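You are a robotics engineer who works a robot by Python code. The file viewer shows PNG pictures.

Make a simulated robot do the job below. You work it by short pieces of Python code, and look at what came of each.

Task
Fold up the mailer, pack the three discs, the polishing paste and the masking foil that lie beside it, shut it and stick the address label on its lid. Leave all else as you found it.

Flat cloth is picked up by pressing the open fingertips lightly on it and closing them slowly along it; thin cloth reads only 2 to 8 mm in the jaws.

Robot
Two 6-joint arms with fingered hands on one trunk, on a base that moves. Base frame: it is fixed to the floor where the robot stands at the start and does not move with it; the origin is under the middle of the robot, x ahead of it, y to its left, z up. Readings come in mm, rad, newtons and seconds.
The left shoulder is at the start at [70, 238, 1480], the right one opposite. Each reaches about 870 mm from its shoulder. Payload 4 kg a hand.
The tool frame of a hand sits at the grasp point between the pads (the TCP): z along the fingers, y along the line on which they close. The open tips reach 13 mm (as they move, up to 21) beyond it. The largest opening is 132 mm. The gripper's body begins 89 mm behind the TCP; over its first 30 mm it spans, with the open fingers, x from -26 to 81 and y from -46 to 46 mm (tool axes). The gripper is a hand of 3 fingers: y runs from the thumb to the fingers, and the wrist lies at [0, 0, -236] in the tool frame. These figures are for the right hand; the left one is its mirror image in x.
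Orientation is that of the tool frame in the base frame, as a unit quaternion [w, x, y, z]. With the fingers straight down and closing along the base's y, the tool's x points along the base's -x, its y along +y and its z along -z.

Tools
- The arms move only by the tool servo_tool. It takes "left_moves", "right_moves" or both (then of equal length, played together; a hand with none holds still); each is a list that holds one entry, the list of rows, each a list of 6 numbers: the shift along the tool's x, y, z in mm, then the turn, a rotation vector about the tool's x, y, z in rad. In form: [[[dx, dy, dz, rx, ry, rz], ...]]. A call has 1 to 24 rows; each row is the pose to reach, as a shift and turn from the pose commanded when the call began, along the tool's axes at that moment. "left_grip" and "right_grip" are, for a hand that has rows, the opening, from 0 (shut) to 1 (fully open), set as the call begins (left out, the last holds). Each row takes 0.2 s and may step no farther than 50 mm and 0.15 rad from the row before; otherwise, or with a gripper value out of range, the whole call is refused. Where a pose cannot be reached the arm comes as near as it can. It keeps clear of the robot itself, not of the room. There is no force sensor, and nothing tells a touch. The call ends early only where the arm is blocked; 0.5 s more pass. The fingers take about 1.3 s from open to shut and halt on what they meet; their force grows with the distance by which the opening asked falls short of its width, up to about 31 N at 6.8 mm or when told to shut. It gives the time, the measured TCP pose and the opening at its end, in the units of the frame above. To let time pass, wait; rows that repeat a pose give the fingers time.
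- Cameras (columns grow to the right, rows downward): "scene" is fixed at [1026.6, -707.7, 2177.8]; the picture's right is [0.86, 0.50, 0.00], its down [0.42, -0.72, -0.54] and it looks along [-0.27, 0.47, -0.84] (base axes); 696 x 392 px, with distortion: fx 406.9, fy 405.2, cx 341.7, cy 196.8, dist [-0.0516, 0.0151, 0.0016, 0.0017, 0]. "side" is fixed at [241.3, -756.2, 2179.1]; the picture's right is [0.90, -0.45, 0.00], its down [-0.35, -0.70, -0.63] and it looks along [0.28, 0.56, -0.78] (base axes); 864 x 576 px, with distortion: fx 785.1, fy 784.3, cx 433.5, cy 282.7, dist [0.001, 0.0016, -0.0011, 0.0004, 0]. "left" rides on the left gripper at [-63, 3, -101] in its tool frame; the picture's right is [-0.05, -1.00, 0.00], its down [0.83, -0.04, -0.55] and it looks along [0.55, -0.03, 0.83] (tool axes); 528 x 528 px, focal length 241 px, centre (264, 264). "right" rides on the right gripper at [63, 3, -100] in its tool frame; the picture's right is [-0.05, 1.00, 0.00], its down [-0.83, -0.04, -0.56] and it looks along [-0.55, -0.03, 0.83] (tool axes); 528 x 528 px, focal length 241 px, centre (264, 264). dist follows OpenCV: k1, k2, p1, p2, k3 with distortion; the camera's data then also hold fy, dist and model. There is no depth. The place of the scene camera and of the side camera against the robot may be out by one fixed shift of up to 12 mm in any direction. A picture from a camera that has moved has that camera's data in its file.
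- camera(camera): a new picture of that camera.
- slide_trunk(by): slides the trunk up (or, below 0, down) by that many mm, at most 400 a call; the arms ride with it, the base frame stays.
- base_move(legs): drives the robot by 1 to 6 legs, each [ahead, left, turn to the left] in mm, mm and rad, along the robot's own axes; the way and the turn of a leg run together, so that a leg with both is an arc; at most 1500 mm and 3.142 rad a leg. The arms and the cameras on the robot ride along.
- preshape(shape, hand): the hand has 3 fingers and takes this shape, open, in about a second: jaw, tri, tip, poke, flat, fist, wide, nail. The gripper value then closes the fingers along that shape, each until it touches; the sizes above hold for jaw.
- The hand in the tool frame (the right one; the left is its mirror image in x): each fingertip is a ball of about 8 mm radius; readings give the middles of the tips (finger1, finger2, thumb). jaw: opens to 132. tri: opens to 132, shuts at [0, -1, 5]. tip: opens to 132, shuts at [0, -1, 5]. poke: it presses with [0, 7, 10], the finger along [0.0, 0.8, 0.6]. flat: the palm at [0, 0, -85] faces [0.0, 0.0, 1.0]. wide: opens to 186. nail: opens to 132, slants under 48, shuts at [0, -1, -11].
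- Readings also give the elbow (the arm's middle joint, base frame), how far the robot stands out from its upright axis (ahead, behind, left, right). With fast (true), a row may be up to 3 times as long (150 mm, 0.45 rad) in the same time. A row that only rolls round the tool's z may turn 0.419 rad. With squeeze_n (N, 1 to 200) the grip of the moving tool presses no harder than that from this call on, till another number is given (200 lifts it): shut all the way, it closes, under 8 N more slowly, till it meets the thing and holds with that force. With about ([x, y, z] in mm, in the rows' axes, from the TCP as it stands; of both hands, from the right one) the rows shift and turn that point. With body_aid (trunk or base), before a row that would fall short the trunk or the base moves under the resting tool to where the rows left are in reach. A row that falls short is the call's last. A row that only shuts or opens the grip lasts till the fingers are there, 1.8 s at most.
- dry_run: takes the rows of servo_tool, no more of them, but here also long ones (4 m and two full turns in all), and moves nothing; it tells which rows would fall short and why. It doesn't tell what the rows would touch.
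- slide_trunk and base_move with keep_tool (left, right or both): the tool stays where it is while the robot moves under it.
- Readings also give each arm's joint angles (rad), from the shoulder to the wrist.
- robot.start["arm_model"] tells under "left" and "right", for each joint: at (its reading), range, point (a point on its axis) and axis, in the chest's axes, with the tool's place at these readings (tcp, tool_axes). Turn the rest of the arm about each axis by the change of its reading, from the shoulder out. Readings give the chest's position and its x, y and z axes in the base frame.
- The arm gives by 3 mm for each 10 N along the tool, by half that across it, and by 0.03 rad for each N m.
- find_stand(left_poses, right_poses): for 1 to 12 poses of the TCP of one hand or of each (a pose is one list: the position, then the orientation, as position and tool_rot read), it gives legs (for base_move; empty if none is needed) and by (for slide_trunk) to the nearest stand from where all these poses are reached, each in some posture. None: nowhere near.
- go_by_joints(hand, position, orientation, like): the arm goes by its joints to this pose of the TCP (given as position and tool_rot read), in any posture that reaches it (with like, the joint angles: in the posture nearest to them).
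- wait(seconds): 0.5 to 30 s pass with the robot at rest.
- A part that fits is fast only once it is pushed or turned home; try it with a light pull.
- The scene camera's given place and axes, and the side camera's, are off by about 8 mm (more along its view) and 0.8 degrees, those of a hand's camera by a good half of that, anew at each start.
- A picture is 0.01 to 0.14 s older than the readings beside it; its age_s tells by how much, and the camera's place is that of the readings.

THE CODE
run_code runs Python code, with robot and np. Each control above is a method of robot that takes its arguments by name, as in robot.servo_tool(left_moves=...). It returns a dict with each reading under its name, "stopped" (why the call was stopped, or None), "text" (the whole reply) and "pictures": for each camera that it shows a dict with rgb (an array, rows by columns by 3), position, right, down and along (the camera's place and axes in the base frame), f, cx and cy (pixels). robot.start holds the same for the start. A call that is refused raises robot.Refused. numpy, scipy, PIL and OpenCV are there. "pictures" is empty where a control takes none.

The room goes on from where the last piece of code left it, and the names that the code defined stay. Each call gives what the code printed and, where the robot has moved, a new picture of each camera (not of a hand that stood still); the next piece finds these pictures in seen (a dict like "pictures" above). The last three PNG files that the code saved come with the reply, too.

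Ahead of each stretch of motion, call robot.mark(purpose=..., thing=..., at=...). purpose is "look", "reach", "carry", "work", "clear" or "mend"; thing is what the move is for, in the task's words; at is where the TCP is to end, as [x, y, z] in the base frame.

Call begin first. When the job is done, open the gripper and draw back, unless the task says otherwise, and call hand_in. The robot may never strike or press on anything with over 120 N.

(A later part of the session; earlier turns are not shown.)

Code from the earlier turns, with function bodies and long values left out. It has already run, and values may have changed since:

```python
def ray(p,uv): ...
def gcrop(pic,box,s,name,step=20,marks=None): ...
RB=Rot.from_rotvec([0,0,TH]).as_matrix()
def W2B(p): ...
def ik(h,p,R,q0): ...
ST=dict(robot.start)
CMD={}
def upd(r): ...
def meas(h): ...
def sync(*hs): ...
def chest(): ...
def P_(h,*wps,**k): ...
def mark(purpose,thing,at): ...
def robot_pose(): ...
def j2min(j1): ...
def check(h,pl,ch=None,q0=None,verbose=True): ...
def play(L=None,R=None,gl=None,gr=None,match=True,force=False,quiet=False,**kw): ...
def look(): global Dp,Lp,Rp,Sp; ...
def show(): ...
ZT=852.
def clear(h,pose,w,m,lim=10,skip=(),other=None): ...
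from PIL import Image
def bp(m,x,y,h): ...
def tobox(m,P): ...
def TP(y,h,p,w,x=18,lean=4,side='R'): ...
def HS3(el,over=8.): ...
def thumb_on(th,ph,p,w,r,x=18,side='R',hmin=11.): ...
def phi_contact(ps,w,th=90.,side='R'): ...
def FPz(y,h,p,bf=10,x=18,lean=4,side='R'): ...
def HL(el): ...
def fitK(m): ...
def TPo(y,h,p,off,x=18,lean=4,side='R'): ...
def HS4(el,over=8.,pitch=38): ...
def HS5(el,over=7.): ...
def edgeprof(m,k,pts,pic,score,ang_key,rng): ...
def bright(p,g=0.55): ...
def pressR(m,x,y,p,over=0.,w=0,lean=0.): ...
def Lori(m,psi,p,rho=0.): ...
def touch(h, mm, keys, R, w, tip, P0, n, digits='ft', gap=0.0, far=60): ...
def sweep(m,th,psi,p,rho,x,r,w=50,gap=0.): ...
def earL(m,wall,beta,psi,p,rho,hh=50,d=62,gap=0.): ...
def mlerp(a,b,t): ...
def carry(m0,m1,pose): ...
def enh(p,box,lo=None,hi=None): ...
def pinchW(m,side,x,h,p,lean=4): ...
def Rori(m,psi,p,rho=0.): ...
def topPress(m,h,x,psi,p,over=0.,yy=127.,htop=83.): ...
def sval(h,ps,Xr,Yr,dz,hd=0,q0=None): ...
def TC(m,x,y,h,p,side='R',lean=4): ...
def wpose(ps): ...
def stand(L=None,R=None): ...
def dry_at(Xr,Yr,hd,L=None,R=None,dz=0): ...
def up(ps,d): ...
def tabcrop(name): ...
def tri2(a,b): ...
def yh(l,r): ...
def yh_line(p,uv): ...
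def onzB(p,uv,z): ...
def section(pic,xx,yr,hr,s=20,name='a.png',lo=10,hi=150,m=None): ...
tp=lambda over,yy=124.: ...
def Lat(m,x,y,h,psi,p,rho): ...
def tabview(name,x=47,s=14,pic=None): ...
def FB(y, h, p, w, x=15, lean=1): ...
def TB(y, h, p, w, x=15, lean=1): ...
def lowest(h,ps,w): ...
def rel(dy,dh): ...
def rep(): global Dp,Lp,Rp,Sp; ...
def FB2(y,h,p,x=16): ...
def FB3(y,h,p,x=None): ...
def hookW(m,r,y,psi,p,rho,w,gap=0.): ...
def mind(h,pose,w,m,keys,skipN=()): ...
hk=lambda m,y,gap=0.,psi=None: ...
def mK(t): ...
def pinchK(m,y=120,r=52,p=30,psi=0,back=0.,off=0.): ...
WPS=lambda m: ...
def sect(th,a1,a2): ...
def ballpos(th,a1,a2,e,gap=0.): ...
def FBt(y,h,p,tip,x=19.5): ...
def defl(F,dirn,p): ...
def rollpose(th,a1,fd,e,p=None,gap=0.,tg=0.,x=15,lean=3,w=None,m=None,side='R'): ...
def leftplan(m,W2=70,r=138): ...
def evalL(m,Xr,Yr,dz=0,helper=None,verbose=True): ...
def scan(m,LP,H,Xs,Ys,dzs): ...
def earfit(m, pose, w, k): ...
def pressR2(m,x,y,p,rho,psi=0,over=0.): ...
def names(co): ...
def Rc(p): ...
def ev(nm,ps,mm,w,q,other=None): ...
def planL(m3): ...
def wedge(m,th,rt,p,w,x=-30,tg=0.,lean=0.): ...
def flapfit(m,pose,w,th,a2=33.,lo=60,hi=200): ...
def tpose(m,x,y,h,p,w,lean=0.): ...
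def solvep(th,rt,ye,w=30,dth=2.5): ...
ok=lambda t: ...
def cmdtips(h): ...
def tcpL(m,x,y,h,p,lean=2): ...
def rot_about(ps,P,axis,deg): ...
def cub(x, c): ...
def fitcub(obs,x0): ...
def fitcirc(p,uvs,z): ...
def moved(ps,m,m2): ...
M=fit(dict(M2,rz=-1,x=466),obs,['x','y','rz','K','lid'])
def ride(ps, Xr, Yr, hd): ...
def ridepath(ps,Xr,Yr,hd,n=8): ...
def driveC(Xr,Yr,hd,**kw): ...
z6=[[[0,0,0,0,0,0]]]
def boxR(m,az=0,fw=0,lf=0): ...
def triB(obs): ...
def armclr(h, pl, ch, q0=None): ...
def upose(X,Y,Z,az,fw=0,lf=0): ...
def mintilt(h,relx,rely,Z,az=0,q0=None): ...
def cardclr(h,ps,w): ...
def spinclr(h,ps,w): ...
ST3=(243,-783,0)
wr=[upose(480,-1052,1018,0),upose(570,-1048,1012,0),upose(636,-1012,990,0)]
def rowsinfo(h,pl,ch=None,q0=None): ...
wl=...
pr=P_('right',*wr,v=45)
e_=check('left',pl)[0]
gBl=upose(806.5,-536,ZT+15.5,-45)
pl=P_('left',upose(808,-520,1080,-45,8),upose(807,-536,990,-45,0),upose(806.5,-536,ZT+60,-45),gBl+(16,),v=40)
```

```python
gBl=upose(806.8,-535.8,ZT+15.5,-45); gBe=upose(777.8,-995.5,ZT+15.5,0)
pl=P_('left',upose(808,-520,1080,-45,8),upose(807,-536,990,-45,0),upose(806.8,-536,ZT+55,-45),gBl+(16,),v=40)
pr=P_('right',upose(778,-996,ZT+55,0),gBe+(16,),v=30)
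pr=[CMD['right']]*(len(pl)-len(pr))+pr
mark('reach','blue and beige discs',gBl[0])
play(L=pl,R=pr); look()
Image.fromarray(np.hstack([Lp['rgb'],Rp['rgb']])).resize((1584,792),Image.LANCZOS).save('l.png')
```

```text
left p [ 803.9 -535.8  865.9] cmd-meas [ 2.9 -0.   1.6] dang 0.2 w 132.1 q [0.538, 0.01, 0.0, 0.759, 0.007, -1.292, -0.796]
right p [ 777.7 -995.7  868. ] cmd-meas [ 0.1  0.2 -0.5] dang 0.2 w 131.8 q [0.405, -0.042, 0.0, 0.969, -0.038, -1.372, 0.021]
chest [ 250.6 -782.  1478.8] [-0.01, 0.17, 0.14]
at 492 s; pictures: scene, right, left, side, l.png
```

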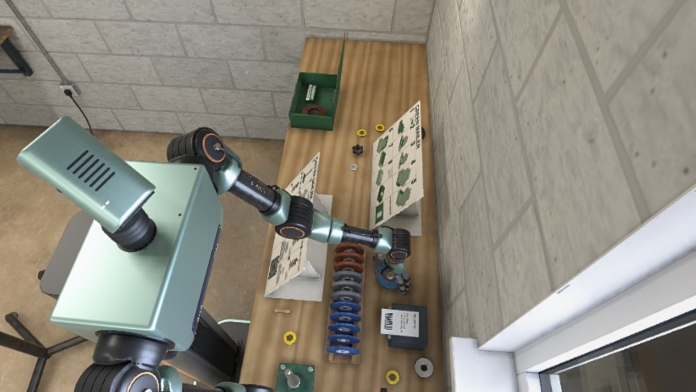

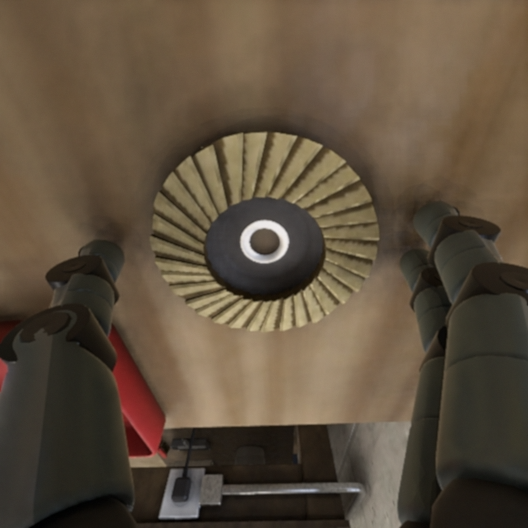

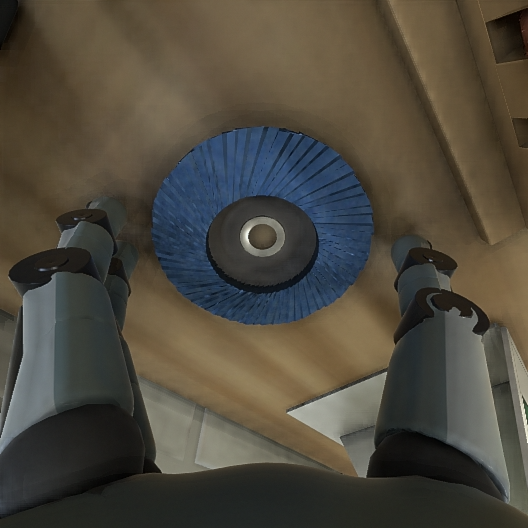

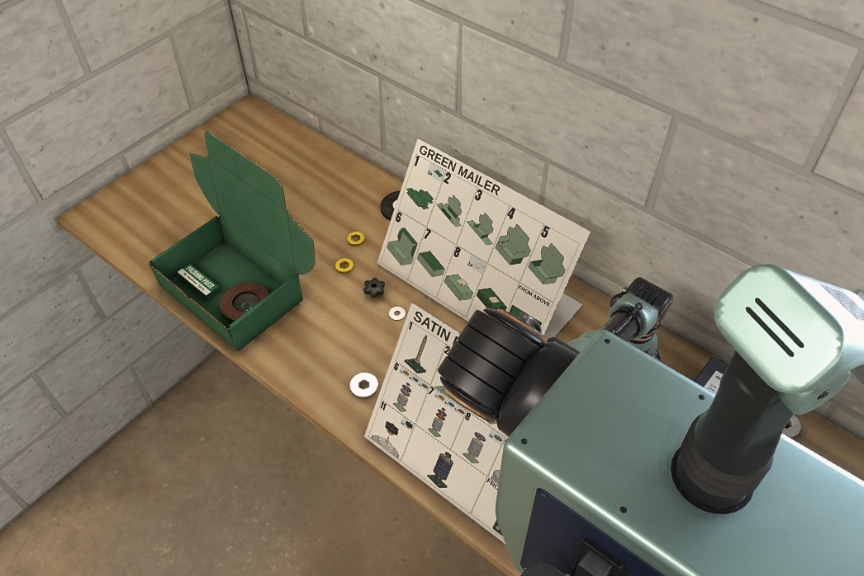

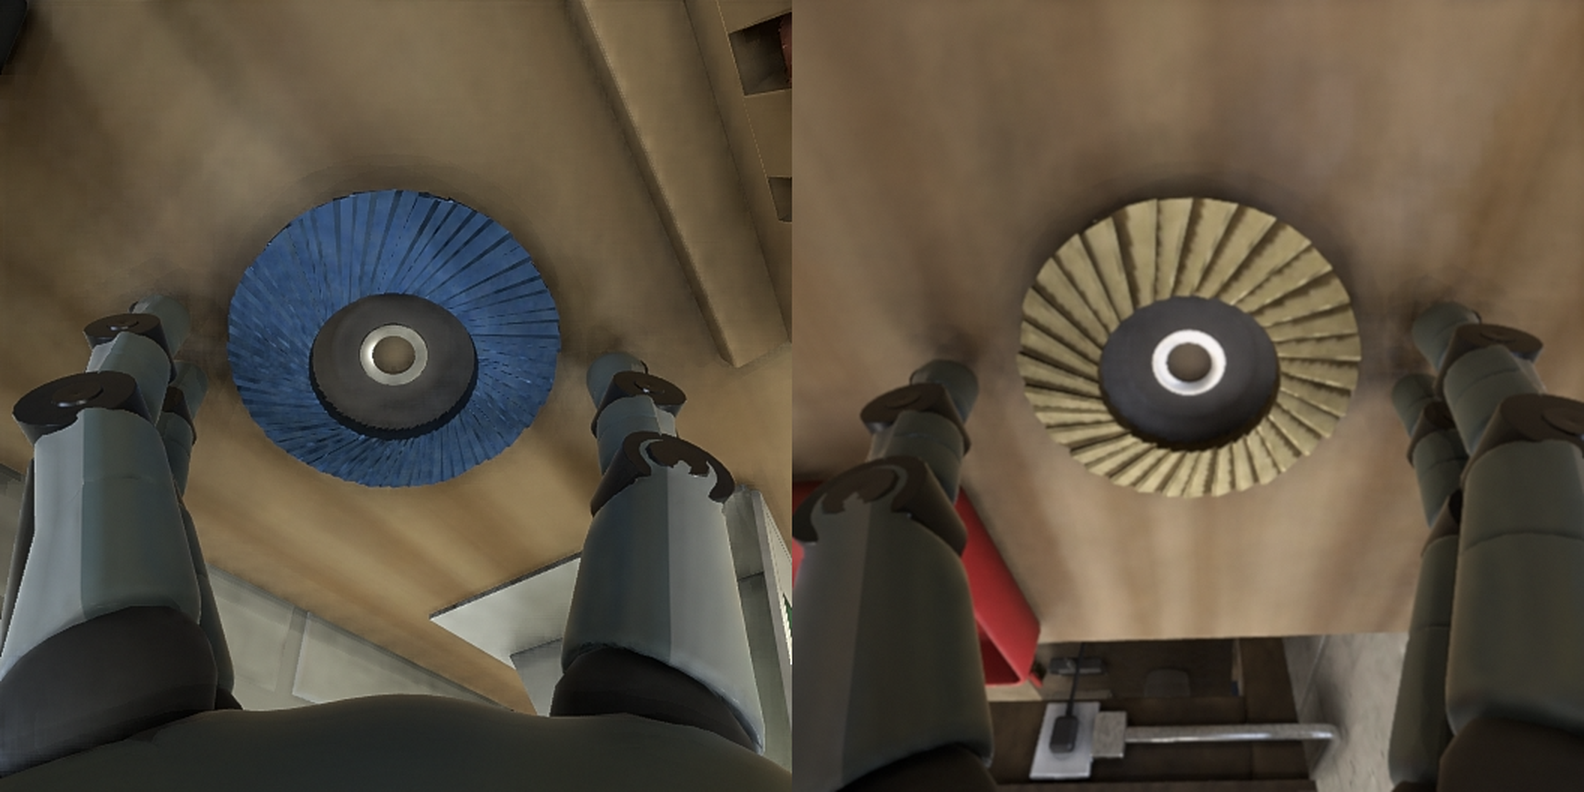

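```python
for z in (10,13,16): print(z,'blue',fitcirc(Lp,[(152.5,215),(185,155),(262,126.5),(340,156),(373,222),(335,298),(264,325),(185,298)],ZT+z)[0],'beige',fitcirc(Rp,[(151,230),(182,163),(265,131),(345,163),(380,232),(340,303),(266,331),(185,303)],ZT+z+3)[0])
mark('reach','blue and beige discs',gBl[0])
r=upd(robot.servo_tool(left_moves=z6,right_moves=z6,left_grip=0,right_grip=0,squeeze_n=20)); show()
print(ST['left_fingertips'],ST['right_fingertips']); look()
Image.fromarray(np.hstack([Lp['rgb'],Rp['rgb']])).resize((1584,792),Image.LANCZOS).save('l.png')
```

```text
10 blue [ 808.1 -535.7   55.4] beige [ 778.1 -998.9   53.1]
13 blue [ 806.9 -537.    53.9] beige [ 778.2 -997.    51.5]
16 blue [ 805.7 -538.3   52.3] beige [ 778.2 -995.1   49.9]
left p [ 803.6 -535.9  865.9] cmd-meas [3.2 0.1 1.6] dang 0.3 w 96.5 q [0.538, 0.01, 0.0, 0.759, 0.007, -1.292, -0.796]
right p [ 777.6 -995.5  867.8] cmd-meas [ 0.2  0.  -0.3] dang 0.3 w 90.3 q [0.405, -0.042, 0.0, 0.969, -0.038, -1.372, 0.021]
chest [ 250.5 -782.1 1478.8] [-0.0, 0.17, 0.14]
[[-12.2, 54.8, 4.0], [11.6, 55.9, 5.6], [0.3, -59.8, 4.6]] [[12.3, 52.7, 4.2], [-12.5, 53.1, 5.0], [-0.4, -56.8, 4.2]]
at 494 s; pictures: scene, right, left, side, l.png
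```

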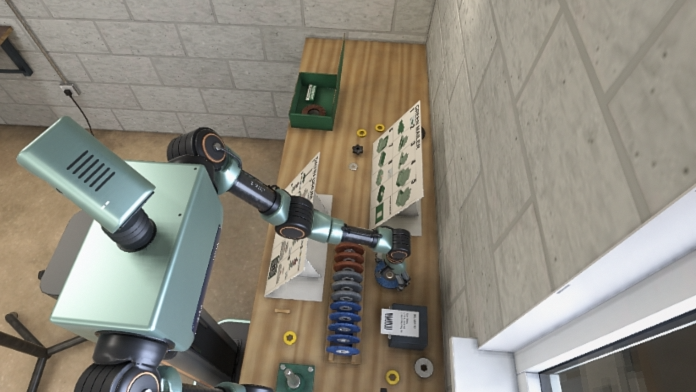

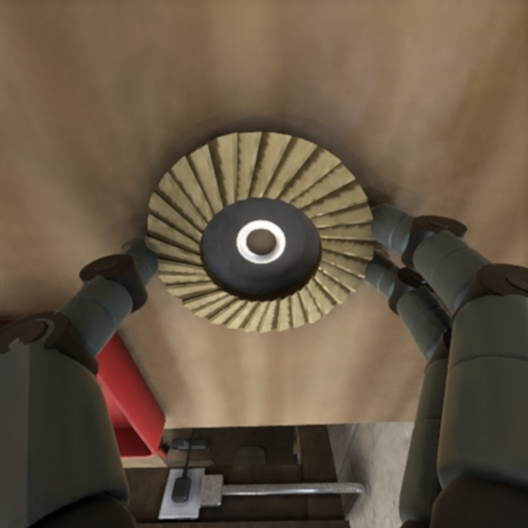

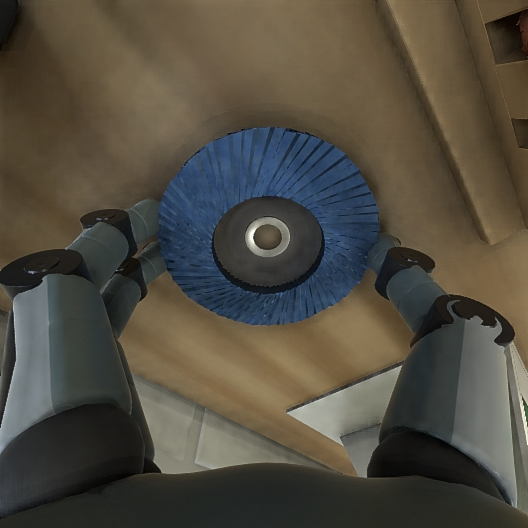

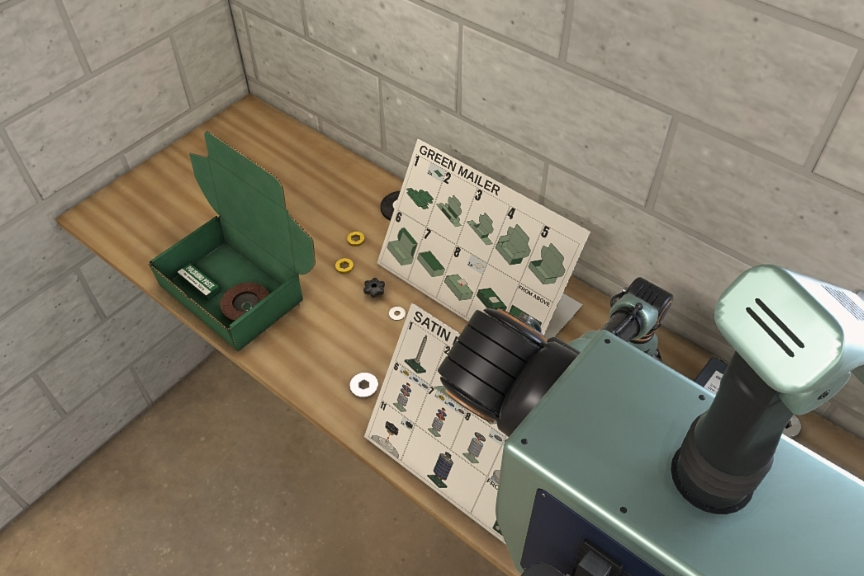

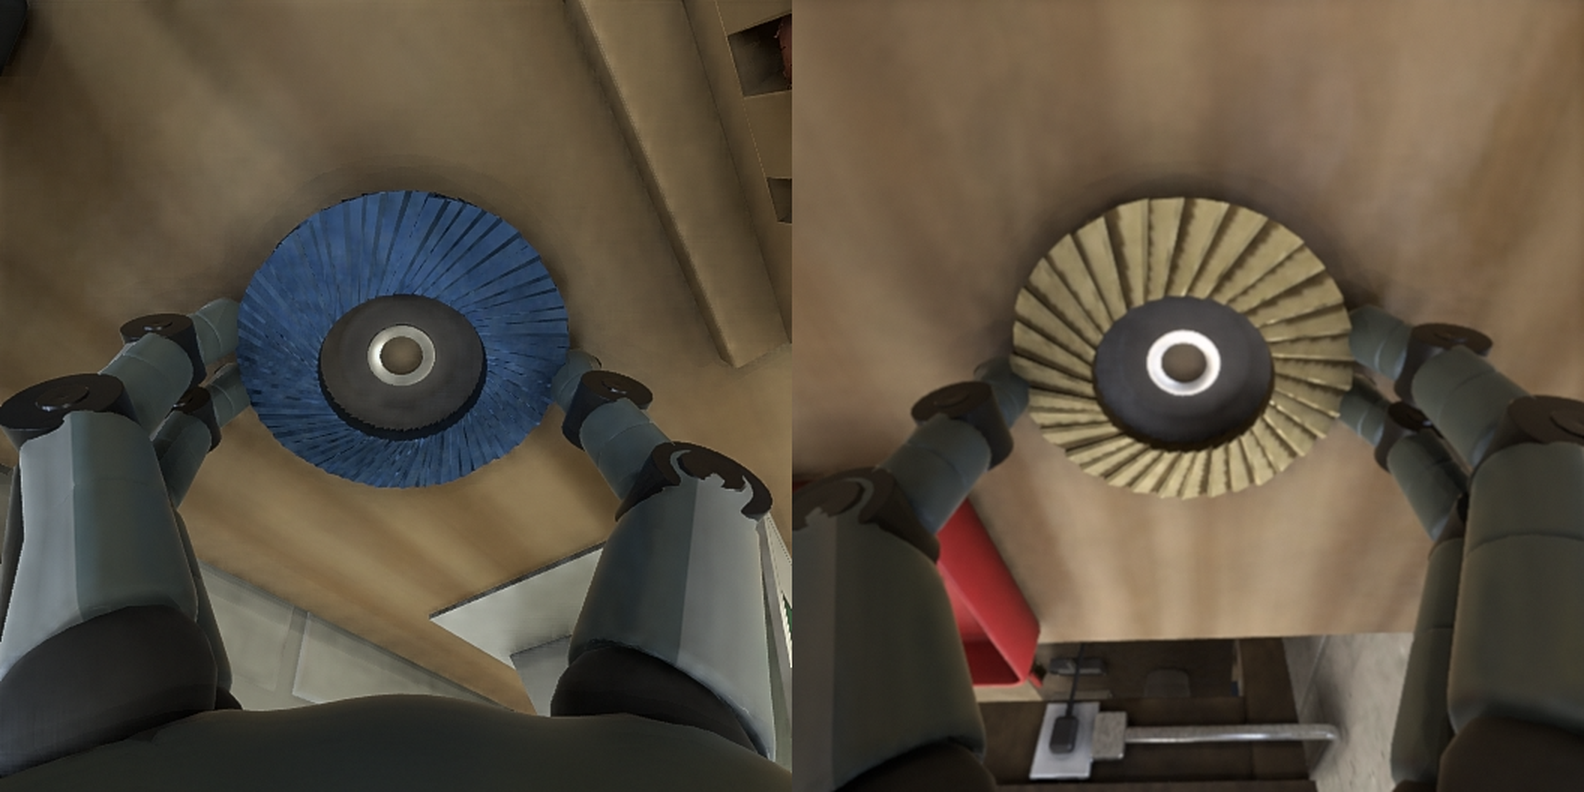

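```python
pl=P_('left',upose(806,-536,ZT+40,-45)+(13,),upose(804,-530,990,-40,0)+(35,),upose(790,-512,1090,-22,11),upose(775,-500,1182,-5,25),v=40,w=0.12)
pr=P_('right',upose(778,-996,ZT+40,0)+(13,),upose(760,-1010,960,0)+(30,),upose(650,-1048,1012,0),v=30)
check('left',pl); check('right',pr); print(armclr('left',pl,chest())[0])
mark('carry','blue and beige discs',pl[-1][0])
play(L=pl,R=pr); look()
print(ST['left_fingertips'],ST['right_fingertips'])
Image.fromarray(np.hstack([Lp['rgb'],Rp['rgb']])).resize((1584,792),Image.LANCZOS).save('l.png')
ST4=(-45,5,0)
plBl=(bp(M,0,-58,0)*[1,1,0]+[0,0,880.],boxR(M,0,0,-1))
for Y4 in (20,5,-10): print(Y4,ok(dry_at(-45,Y4,0,L=[(plBl[0]+[0,0,90],plBl[1]),plBl])),sval('left',plBl,-45,Y4,0)[:2])
```

```text
left n 13 ikerr 0.0 margin 0.07 self 0.21 |j6|>1.33 jump 0.16 armYmax -400 armZmin 1061 q [0.3, 0.22, 0.0, 2.09, 0.24, -1.94, 0.03]
right n 10 ikerr 0.0 margin 0.07 self 0.13 |j6|>1.41 jump 0.13 armYmax -933 armZmin 1061 q [-0.0, 0.13, 0.0, 1.95, 0.14, -1.94, 0.05]
34.262748205928375
left p [ 773.2 -500.5 1183. ] cmd-meas [ 1.8  0.5 -1. ] dang 0.3 w 96.1 q [0.291, 0.232, 0.0, 2.107, 0.253, -1.948, 0.042]
right p [  648.7 -1047.5  1011.9] cmd-meas [ 1.3 -0.5  0.1] dang 0.3 w 90.1 q [-0.014, 0.131, 0.0, 1.967, 0.143, -1.948, 0.051]
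chest [ 250.  -782.1 1479.4] [-0.01, 0.14, 0.14]
[[-12.2, 54.8, 4.0], [11.6, 55.9, 5.6], [0.3, -59.8, 4.6]] [[12.3, 52.7, 4.2], [-12.5, 53.1, 5.0], [-0.4, -56.8, 4.2]]
20 False (np.float64(1.4448639716110507e-13), np.float64(0.00522896856376856))
5 True (np.float64(1.471732705019322e-13), np.float64(0.03399495199519255))
-10 True (np.float64(1.699177358156289e-13), np.float64(0.06347175207430861))
at 497 s; pictures: scene, right, left, side, l.png
```

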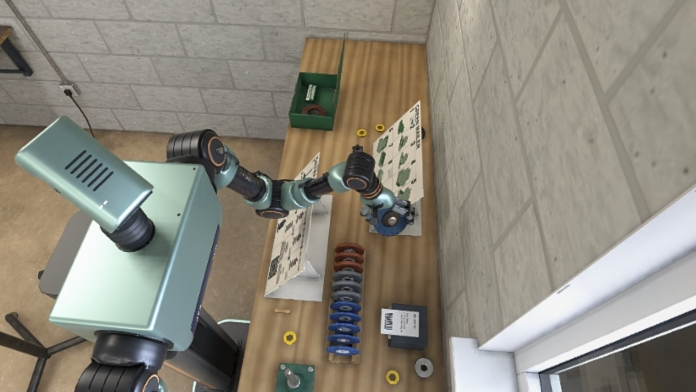

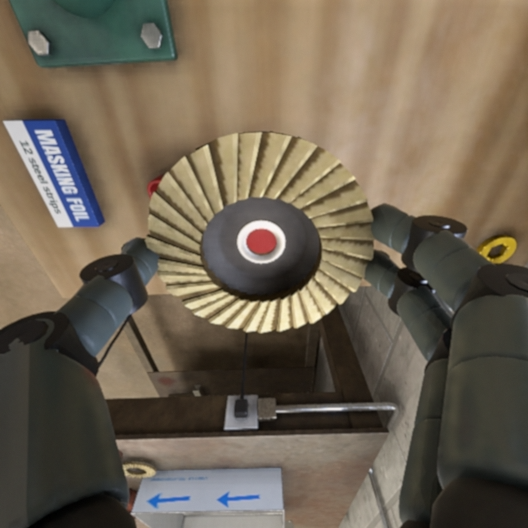

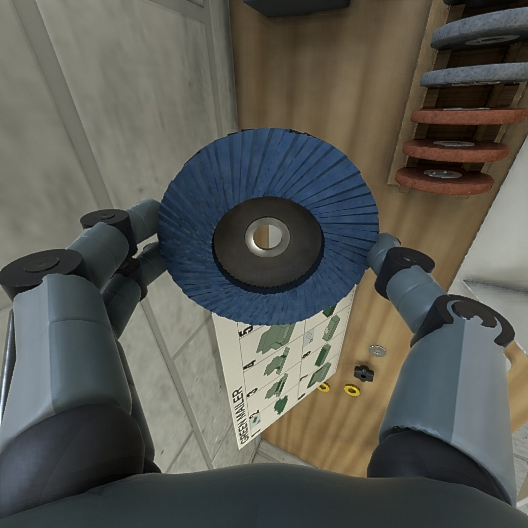

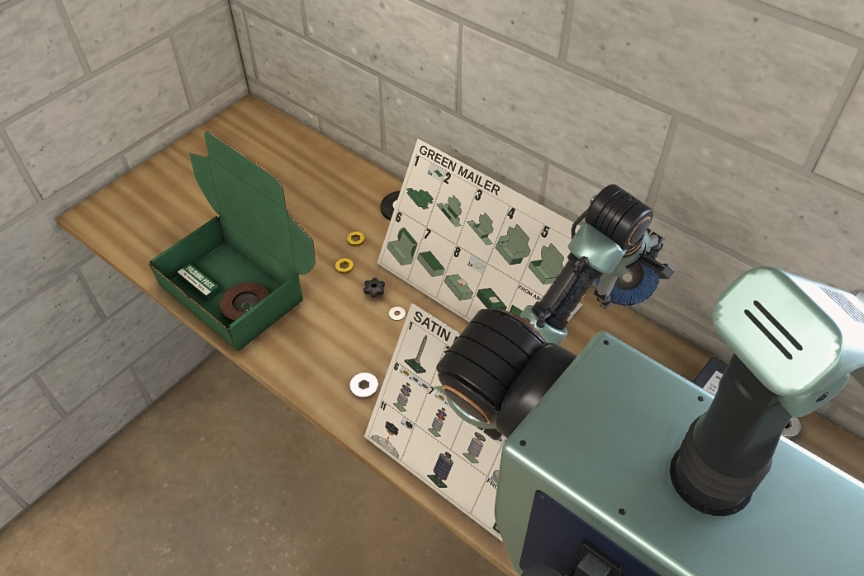

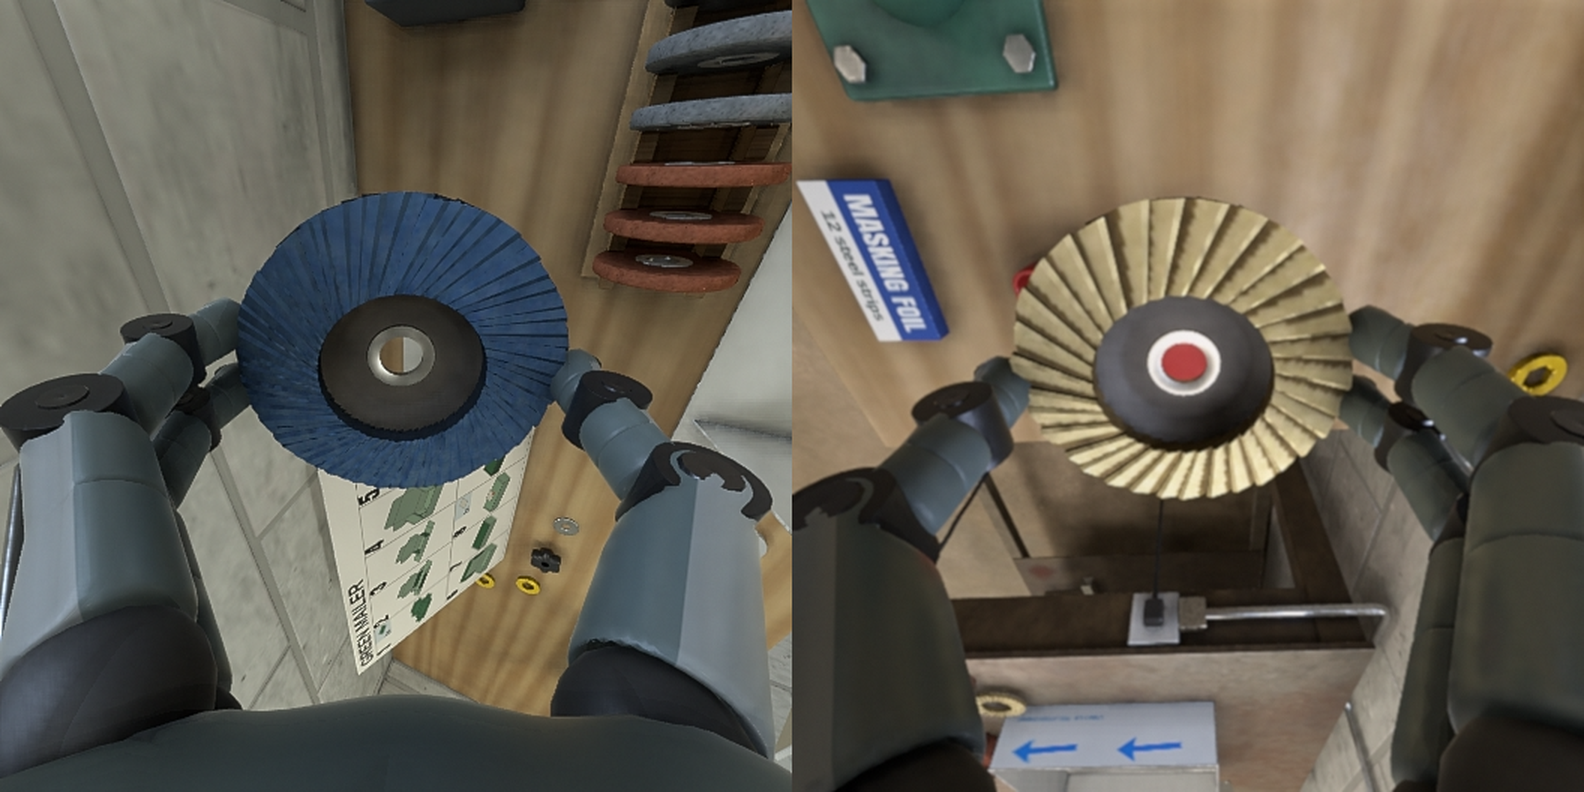

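```python
def drive2(*pts,**kw):
    x,y,th=robot_pose(); legs=[]
    for X,Y,hd in pts:
        dth=np.radians(hd)-th; d_=np.array([X-x,Y-y]); c,s=np.cos(th),np.sin(th); dl=np.array([c*d_[0]+s*d_[1],-s*d_[0]+c*d_[1]])
        if abs(dth)>1e-3:
            A=np.array([[np.sin(dth),-(1-np.cos(dth))],[1-np.cos(dth),np.sin(dth)]])/dth; dl=np.linalg.solve(A,dl)
        legs.append([float(dl[0]),float(dl[1]),float(dth)]); x,y,th=X,Y,np.radians(hd)
    r=upd(robot.base_move(legs=legs,**kw)); sync(); x,y,th=robot_pose(); print('robot',round(x,1),round(y,1),round(np.degrees(th),2),r['stopped'])
mark('carry','blue and beige discs',[475,270,1182])
drive2((-52,-780,0),(-52,-10,0)); show(); look()
Image.fromarray(np.hstack([Lp['rgb'],Rp['rgb']])).resize((1584,792),Image.LANCZOS).save('l.png')
```

```text
robot -36.7 -13.3 -1.43 None
left p [ 490.9  253.4 1183.6] cmd-meas [0. 0. 0.] dang 0.0 w 96.1 q [0.29, 0.236, 0.0, 2.11, 0.255, -1.943, 0.042]
right p [ 352.8 -288.9 1014.1] cmd-meas [0. 0. 0.] dang 0.0 w 90.1 q [-0.014, 0.131, 0.0, 1.969, 0.141, -1.948, 0.051]
chest [ -38.4  -14.2 1479.4] [0.06, 0.12, -1.16]
at 503 s; pictures: scene, right, left, side, l.png
```

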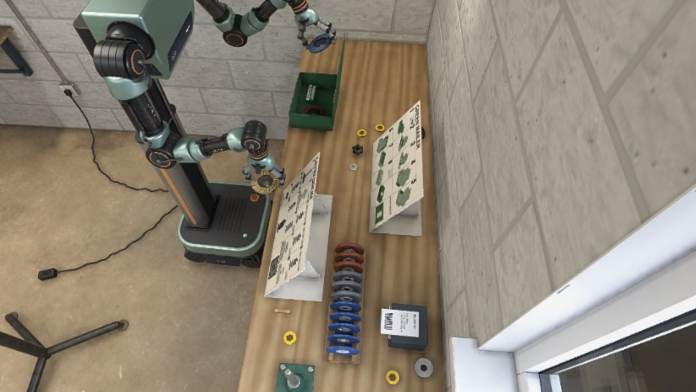

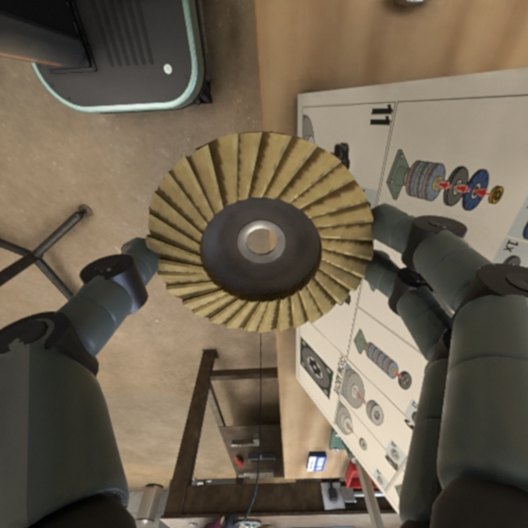

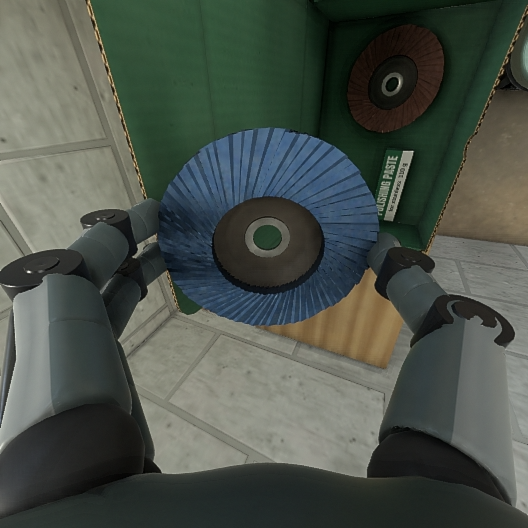

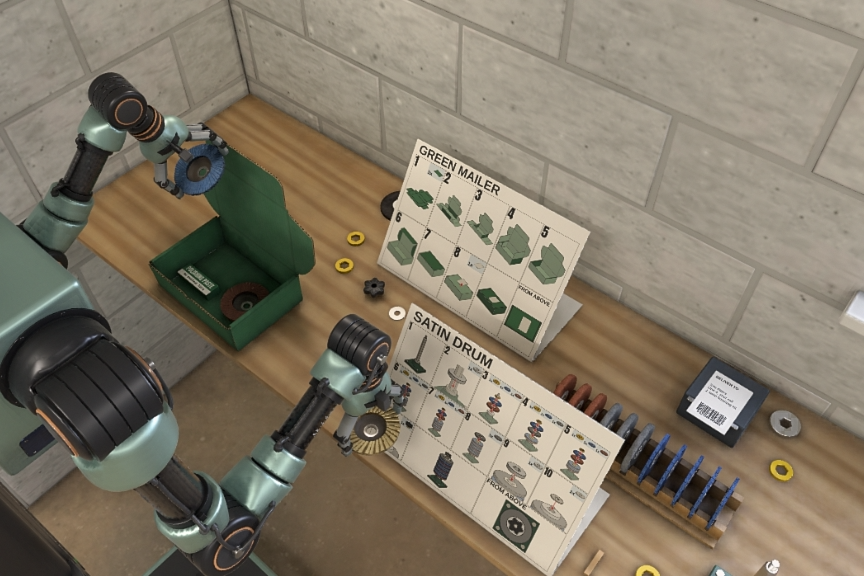

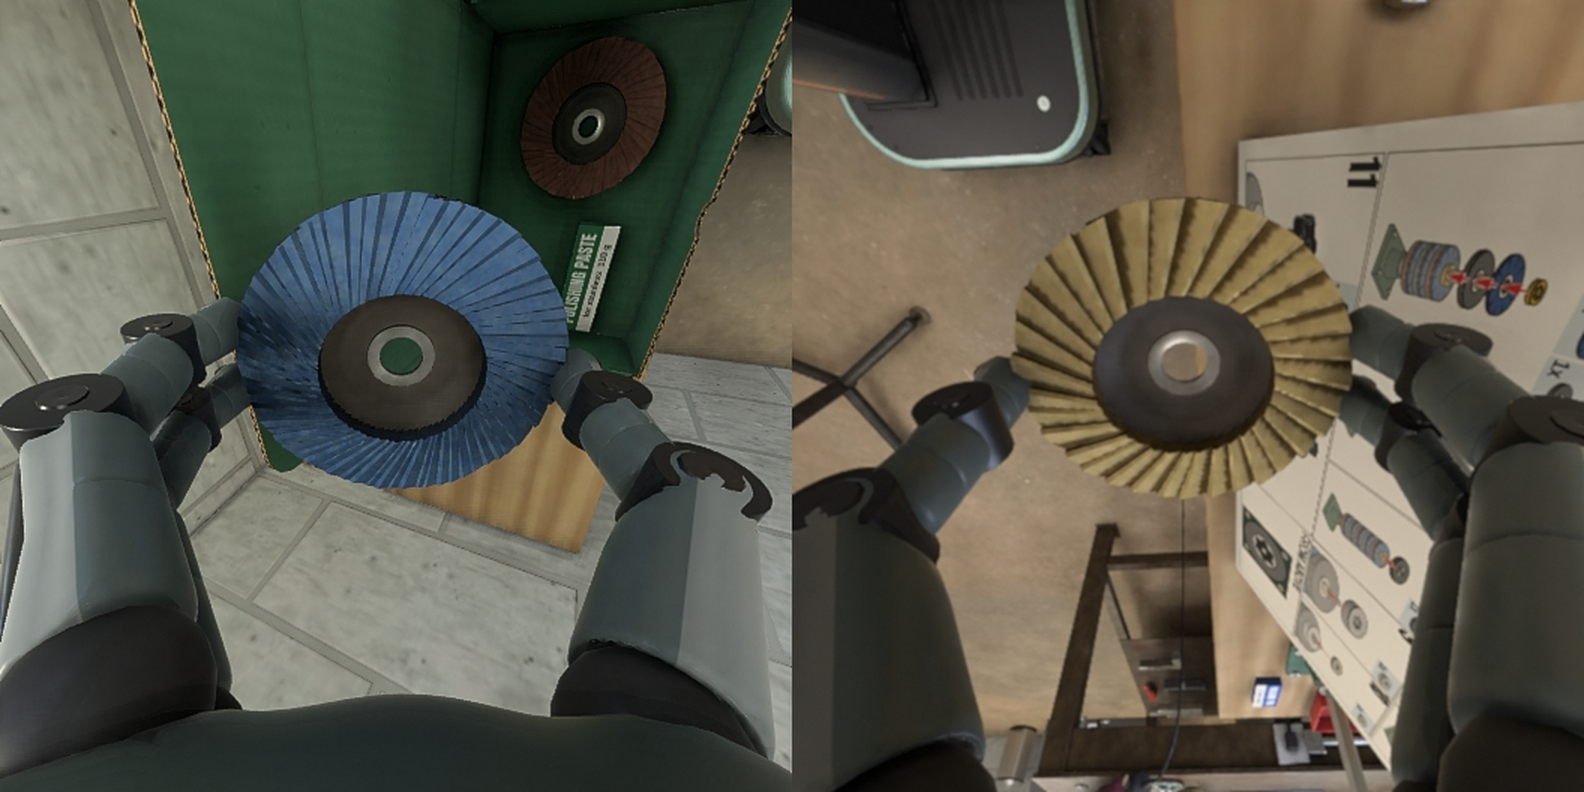

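```python
cB=onzB(Lp,(392.3,84.3),ZT+3.5); cB2=onzB(Dp,(246,303),ZT+3.5); print(cB.round(1),cB2.round(1),tobox(M,cB).round(1))
# where the held blue disc's bore sits in the tool frame
def held(h,p,uv,zt):
    o,v=ray(p,uv); o,v=W2B(o),RB.T@v; P,R=meas(h); ol,vl=R.T@(o-P),R.T@v; return ol+vl*(zt-ol[2])/vl[2]
oB=held('left',Lp,(267.5,237.5),13.); oE=held('right',Rp,(261.5,241.5),14.8); print(oB.round(1),oE.round(1))
Rz=boxR(M,0,0,0)
tg=(np.array([cB[0],cB[1],0])-Rz@oB*[1,1,0]+[0,0,885.5],Rz); print(tg[0].round(1),tobox(M,tg[0]).round(1))
pl=P_('left',(np.array([465,225,1100.]),boxR(M,0,15)),(tg[0]+[0,6,125],boxR(M,0,1)),(tg[0]+[0,0,25],Rz,34),tg+(10,),v=42,w=0.12)
check('left',pl); print([clear('left',ps,97,M,lim=12,skip=('base',)) for ps in pl])
```

```text
[457.5 180.7 855.5] [463.9 186.6 855.5] [ -2.4 -56.8   2.6]
[ 2.7 -2.  13. ] [-0.2  1.5 14.8]
[459.4 178.  885.5] [ -0.5 -59.5  32.6]
left n 12 ikerr 0.0 margin 0.06 self 0.06 |j6|>1.48 jump 0.14 armYmax 342 armZmin 1067 q [0.28, -0.08, 0.0, 1.2, -0.08, -1.48, 0.01]
[[], [], [], [], [], [], [], [], [], [], [], []]
at 503 s; pictures: none, as the robot has not moved
```

```python
tg=(np.array([458.3,181.,0])-Rz@oB*[1,1,0]+[0,0,885.5],Rz)
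pl=P_('left',(np.array([465,225,1100.]),boxR(M,0,15)),(tg[0]+[0,6,125],boxR(M,0,1)),(tg[0]+[0,0,25],Rz,34),tg+(10,),v=42,w=0.12)
mark('carry','blue disc',tg[0])
play(L=pl); look(); print(ST['left_fingertips'])
Image.fromarray(np.clip(Lp['rgb']*1.4,0,255).astype(np.uint8)).resize((792,792),Image.LANCZOS).save('l.png')
```

```text
left p [461.7 180.2 884.6] cmd-meas [-1.5 -1.9  0.9] dang 0.3 w 95.7 q [0.272, -0.075, 0.0, 1.208, -0.073, -1.477, 0.014]
right p [ 352.7 -288.3 1014.3] cmd-meas [ 0.1 -0.6 -0.2] dang 0.0 w 90.1 q [-0.016, 0.131, 0.0, 1.969, 0.141, -1.948, 0.051]
chest [ -38.7  -13.5 1478.5] [0.03, 0.12, -1.15]
[[-12.2, 54.8, 4.0], [12.2, 55.6, 4.9], [0.3, -59.8, 4.6]]
at 506 s; pictures: scene, left, side, l.png
```

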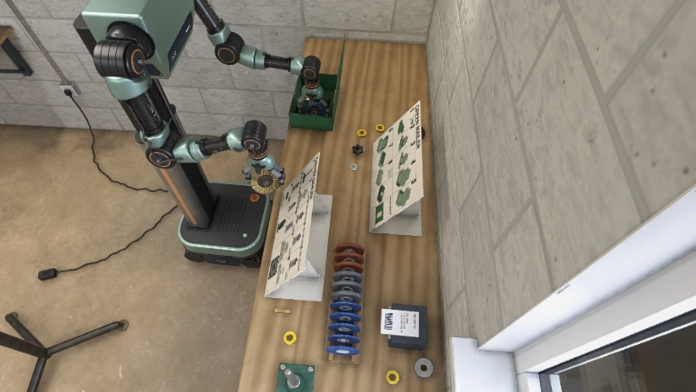

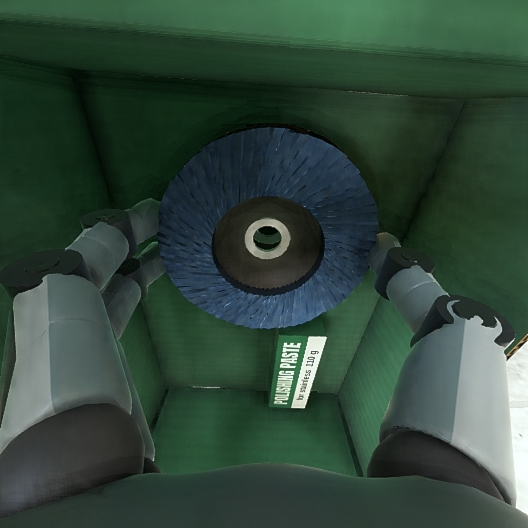

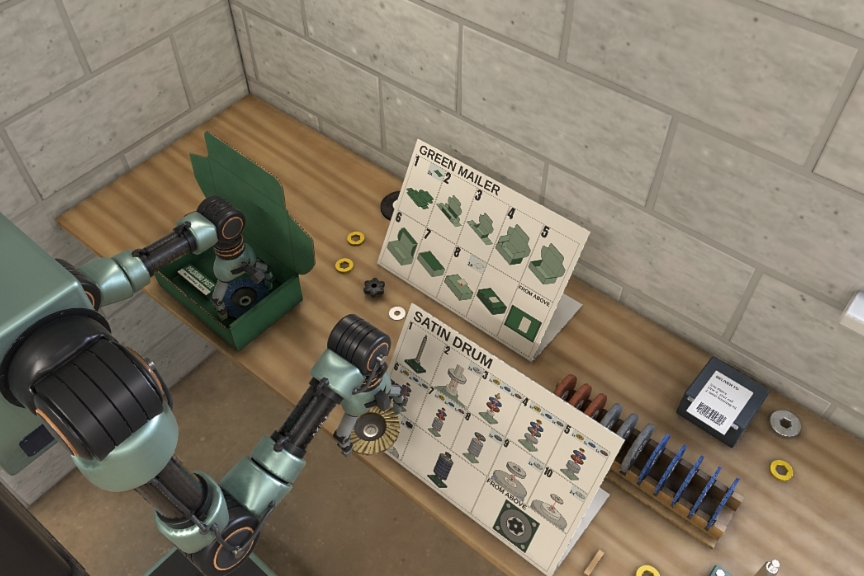

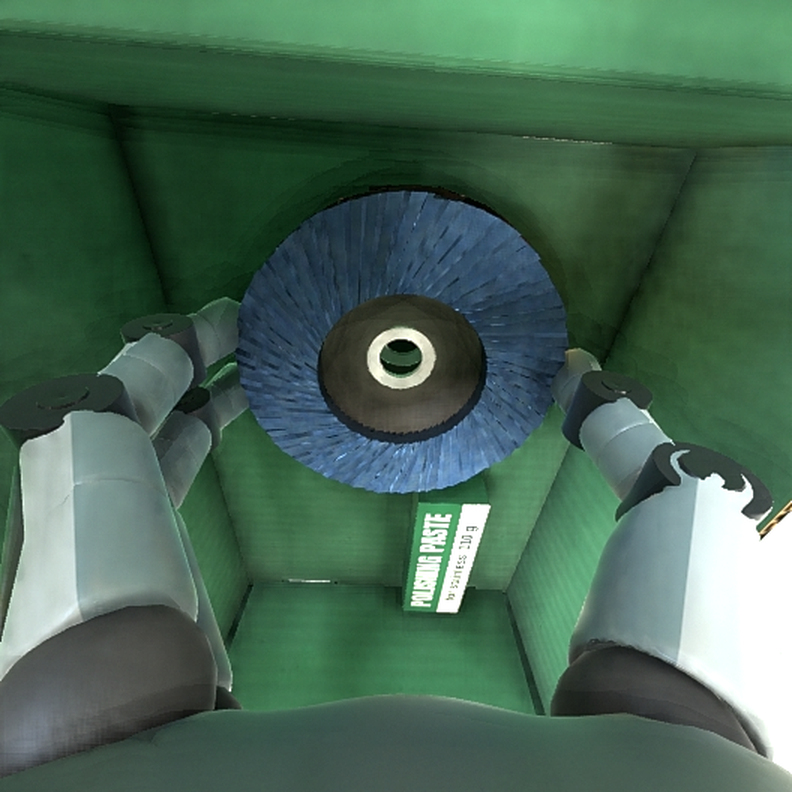

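```python
c=CMD['left']
trL=upose(320,232,1005,-8,2)
pl=[c,c]+P_('left',(c[0]+[0,0,14],c[1],14),(c[0]+[-2,2,85],c[1],35),trL+(42,))
print([clear('left',ps,120,M,lim=6,skip=('base',)) for ps in pl]); check('left',pl)
plE=(np.array([458.,181,899]),boxR(M,0,0,1))
for st_ in ((-30,345,0),(-30,350,2)): print(st_,ok(dry_at(*st_,R=[(plE[0]+[0,0,80],plE[1]),plE])),sval('right',plE,st_[0],st_[1],0,st_[2])[:2])
mark('clear','blue disc',trL[0])
play(L=pl,gl=120/132); look()
gcrop(np.clip(Dp['rgb']*1.8,0,255).astype(np.uint8),(140,200,320,360),6,'d.png',step=10)
```

```text
[[], [], [], [], [], [], [], [], [], []]
left n 10 ikerr 0.0 margin 0.11 self 0.06 |j6|>1.48 jump 0.18 armYmax 320 armZmin 1067 q [-0.18, 0.07, 0.0, 2.1, 0.08, -1.89, -0.08]
(-30, 345, 0) False (np.float64(6.059206695694934e-12), np.float64(-0.004598218559959177))
(-30, 350, 2) True (np.float64(1.4709847482272847e-13), np.float64(0.04195294732257747))
left p [ 319.3  232.1 1004.7] cmd-meas [ 0.7 -0.1  0.3] dang 0.4 w 119.7 q [-0.185, 0.082, 0.0, 2.115, 0.084, -1.887, -0.075]
right p [ 354.1 -287.8 1014.1] cmd-meas [-1.3 -1.   0. ] dang 0.0 w 90.1 q [-0.012, 0.129, 0.0, 1.965, 0.141, -1.948, 0.051]
chest [ -41.3  -11.8 1479.5] [-0.01, 0.02, -1.16]
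at 509 s; pictures: scene, left, side, d.png
```

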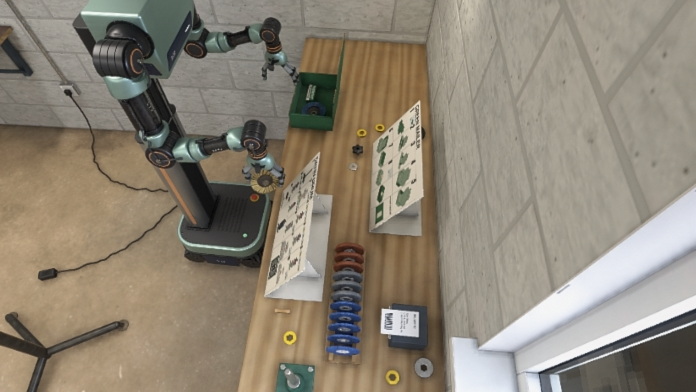

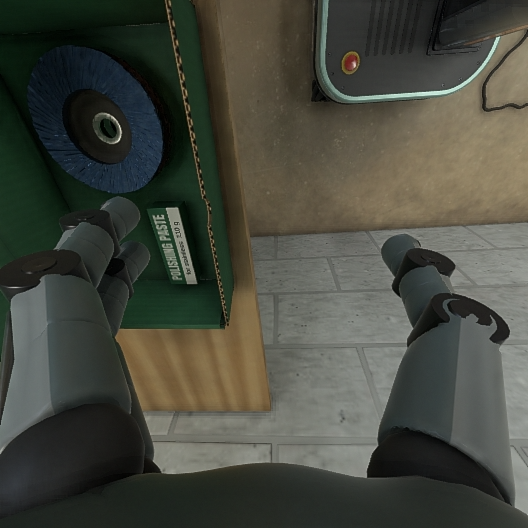

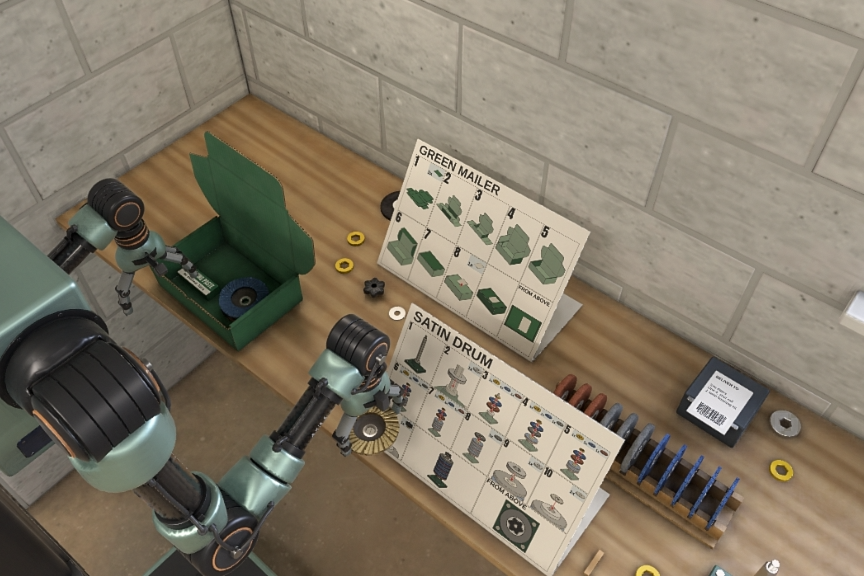

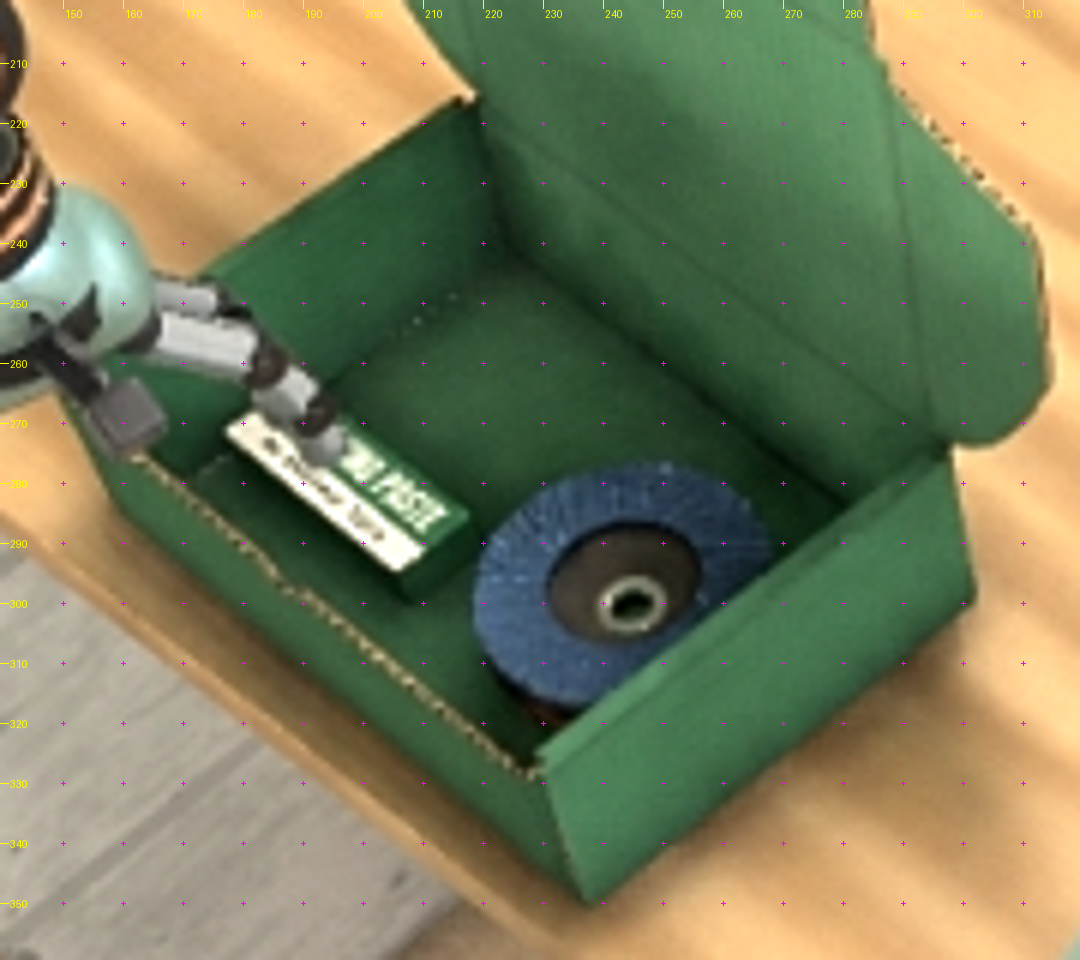

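```python
print('blue bore',triB([(Dp,(245,300)),(Lp,(107.5,128))]))
for z in (22,28,34): print(z,fitcirc(Lp,[(27.5,85),(45,52),(72,44.5),(125,66),(160,115),(158,170),(120,192),(70,173),(38,130)],ZT+z)[0],fitcirc(Dp,[(218.5,300),(226,284),(248,276.5),(264,283),(235,317),(223,311)],ZT+z)[0])
ST5=(-35,348,3)
print([clear('left',ps,120,M,lim=20) for ps in ridepath(CMD['left'],*ST5)],[clear('right',ps,95,M,lim=25) for ps in ridepath(CMD['right'],*ST5)], ridepath(CMD['left'],*ST5)[-1][0].round(), ridepath(CMD['right'],*ST5)[-1][0].round())
mark('carry','beige disc',[458,181,900])
drive2(ST5); show()
```

```text
blue bore (array([460.3, 182. , 871.2]), array([1.3, 1.3]))
22 [464.7 181.8  55.7] [465.3 190.3  54.5]
28 [460.8 181.6  54.3] [462.8 185.8  54.3]
34 [456.8 181.4  52.8] [460.3 181.3  54. ]
[[], [], [], [], [], [], [], []] [[], [], [], [], [], [], [], []] [ 308.  617. 1005.] [ 378.  100. 1014.]
robot -45.6 349.9 3.27 None
left p [ 303.   620.  1006.3] cmd-meas [0. 0. 0.] dang 0.0 w 119.7 q [-0.183, 0.084, 0.0, 2.114, 0.084, -1.888, -0.073]
right p [ 373.6  104.5 1014.2] cmd-meas [0. 0. 0.] dang 0.0 w 90.1 q [-0.012, 0.129, 0.0, 1.965, 0.141, -1.948, 0.051]
chest [ -38.4  348.6 1478.2] [-0.07, 0.08, 3.01]
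at 512 s; pictures: scene, right, left, side
```

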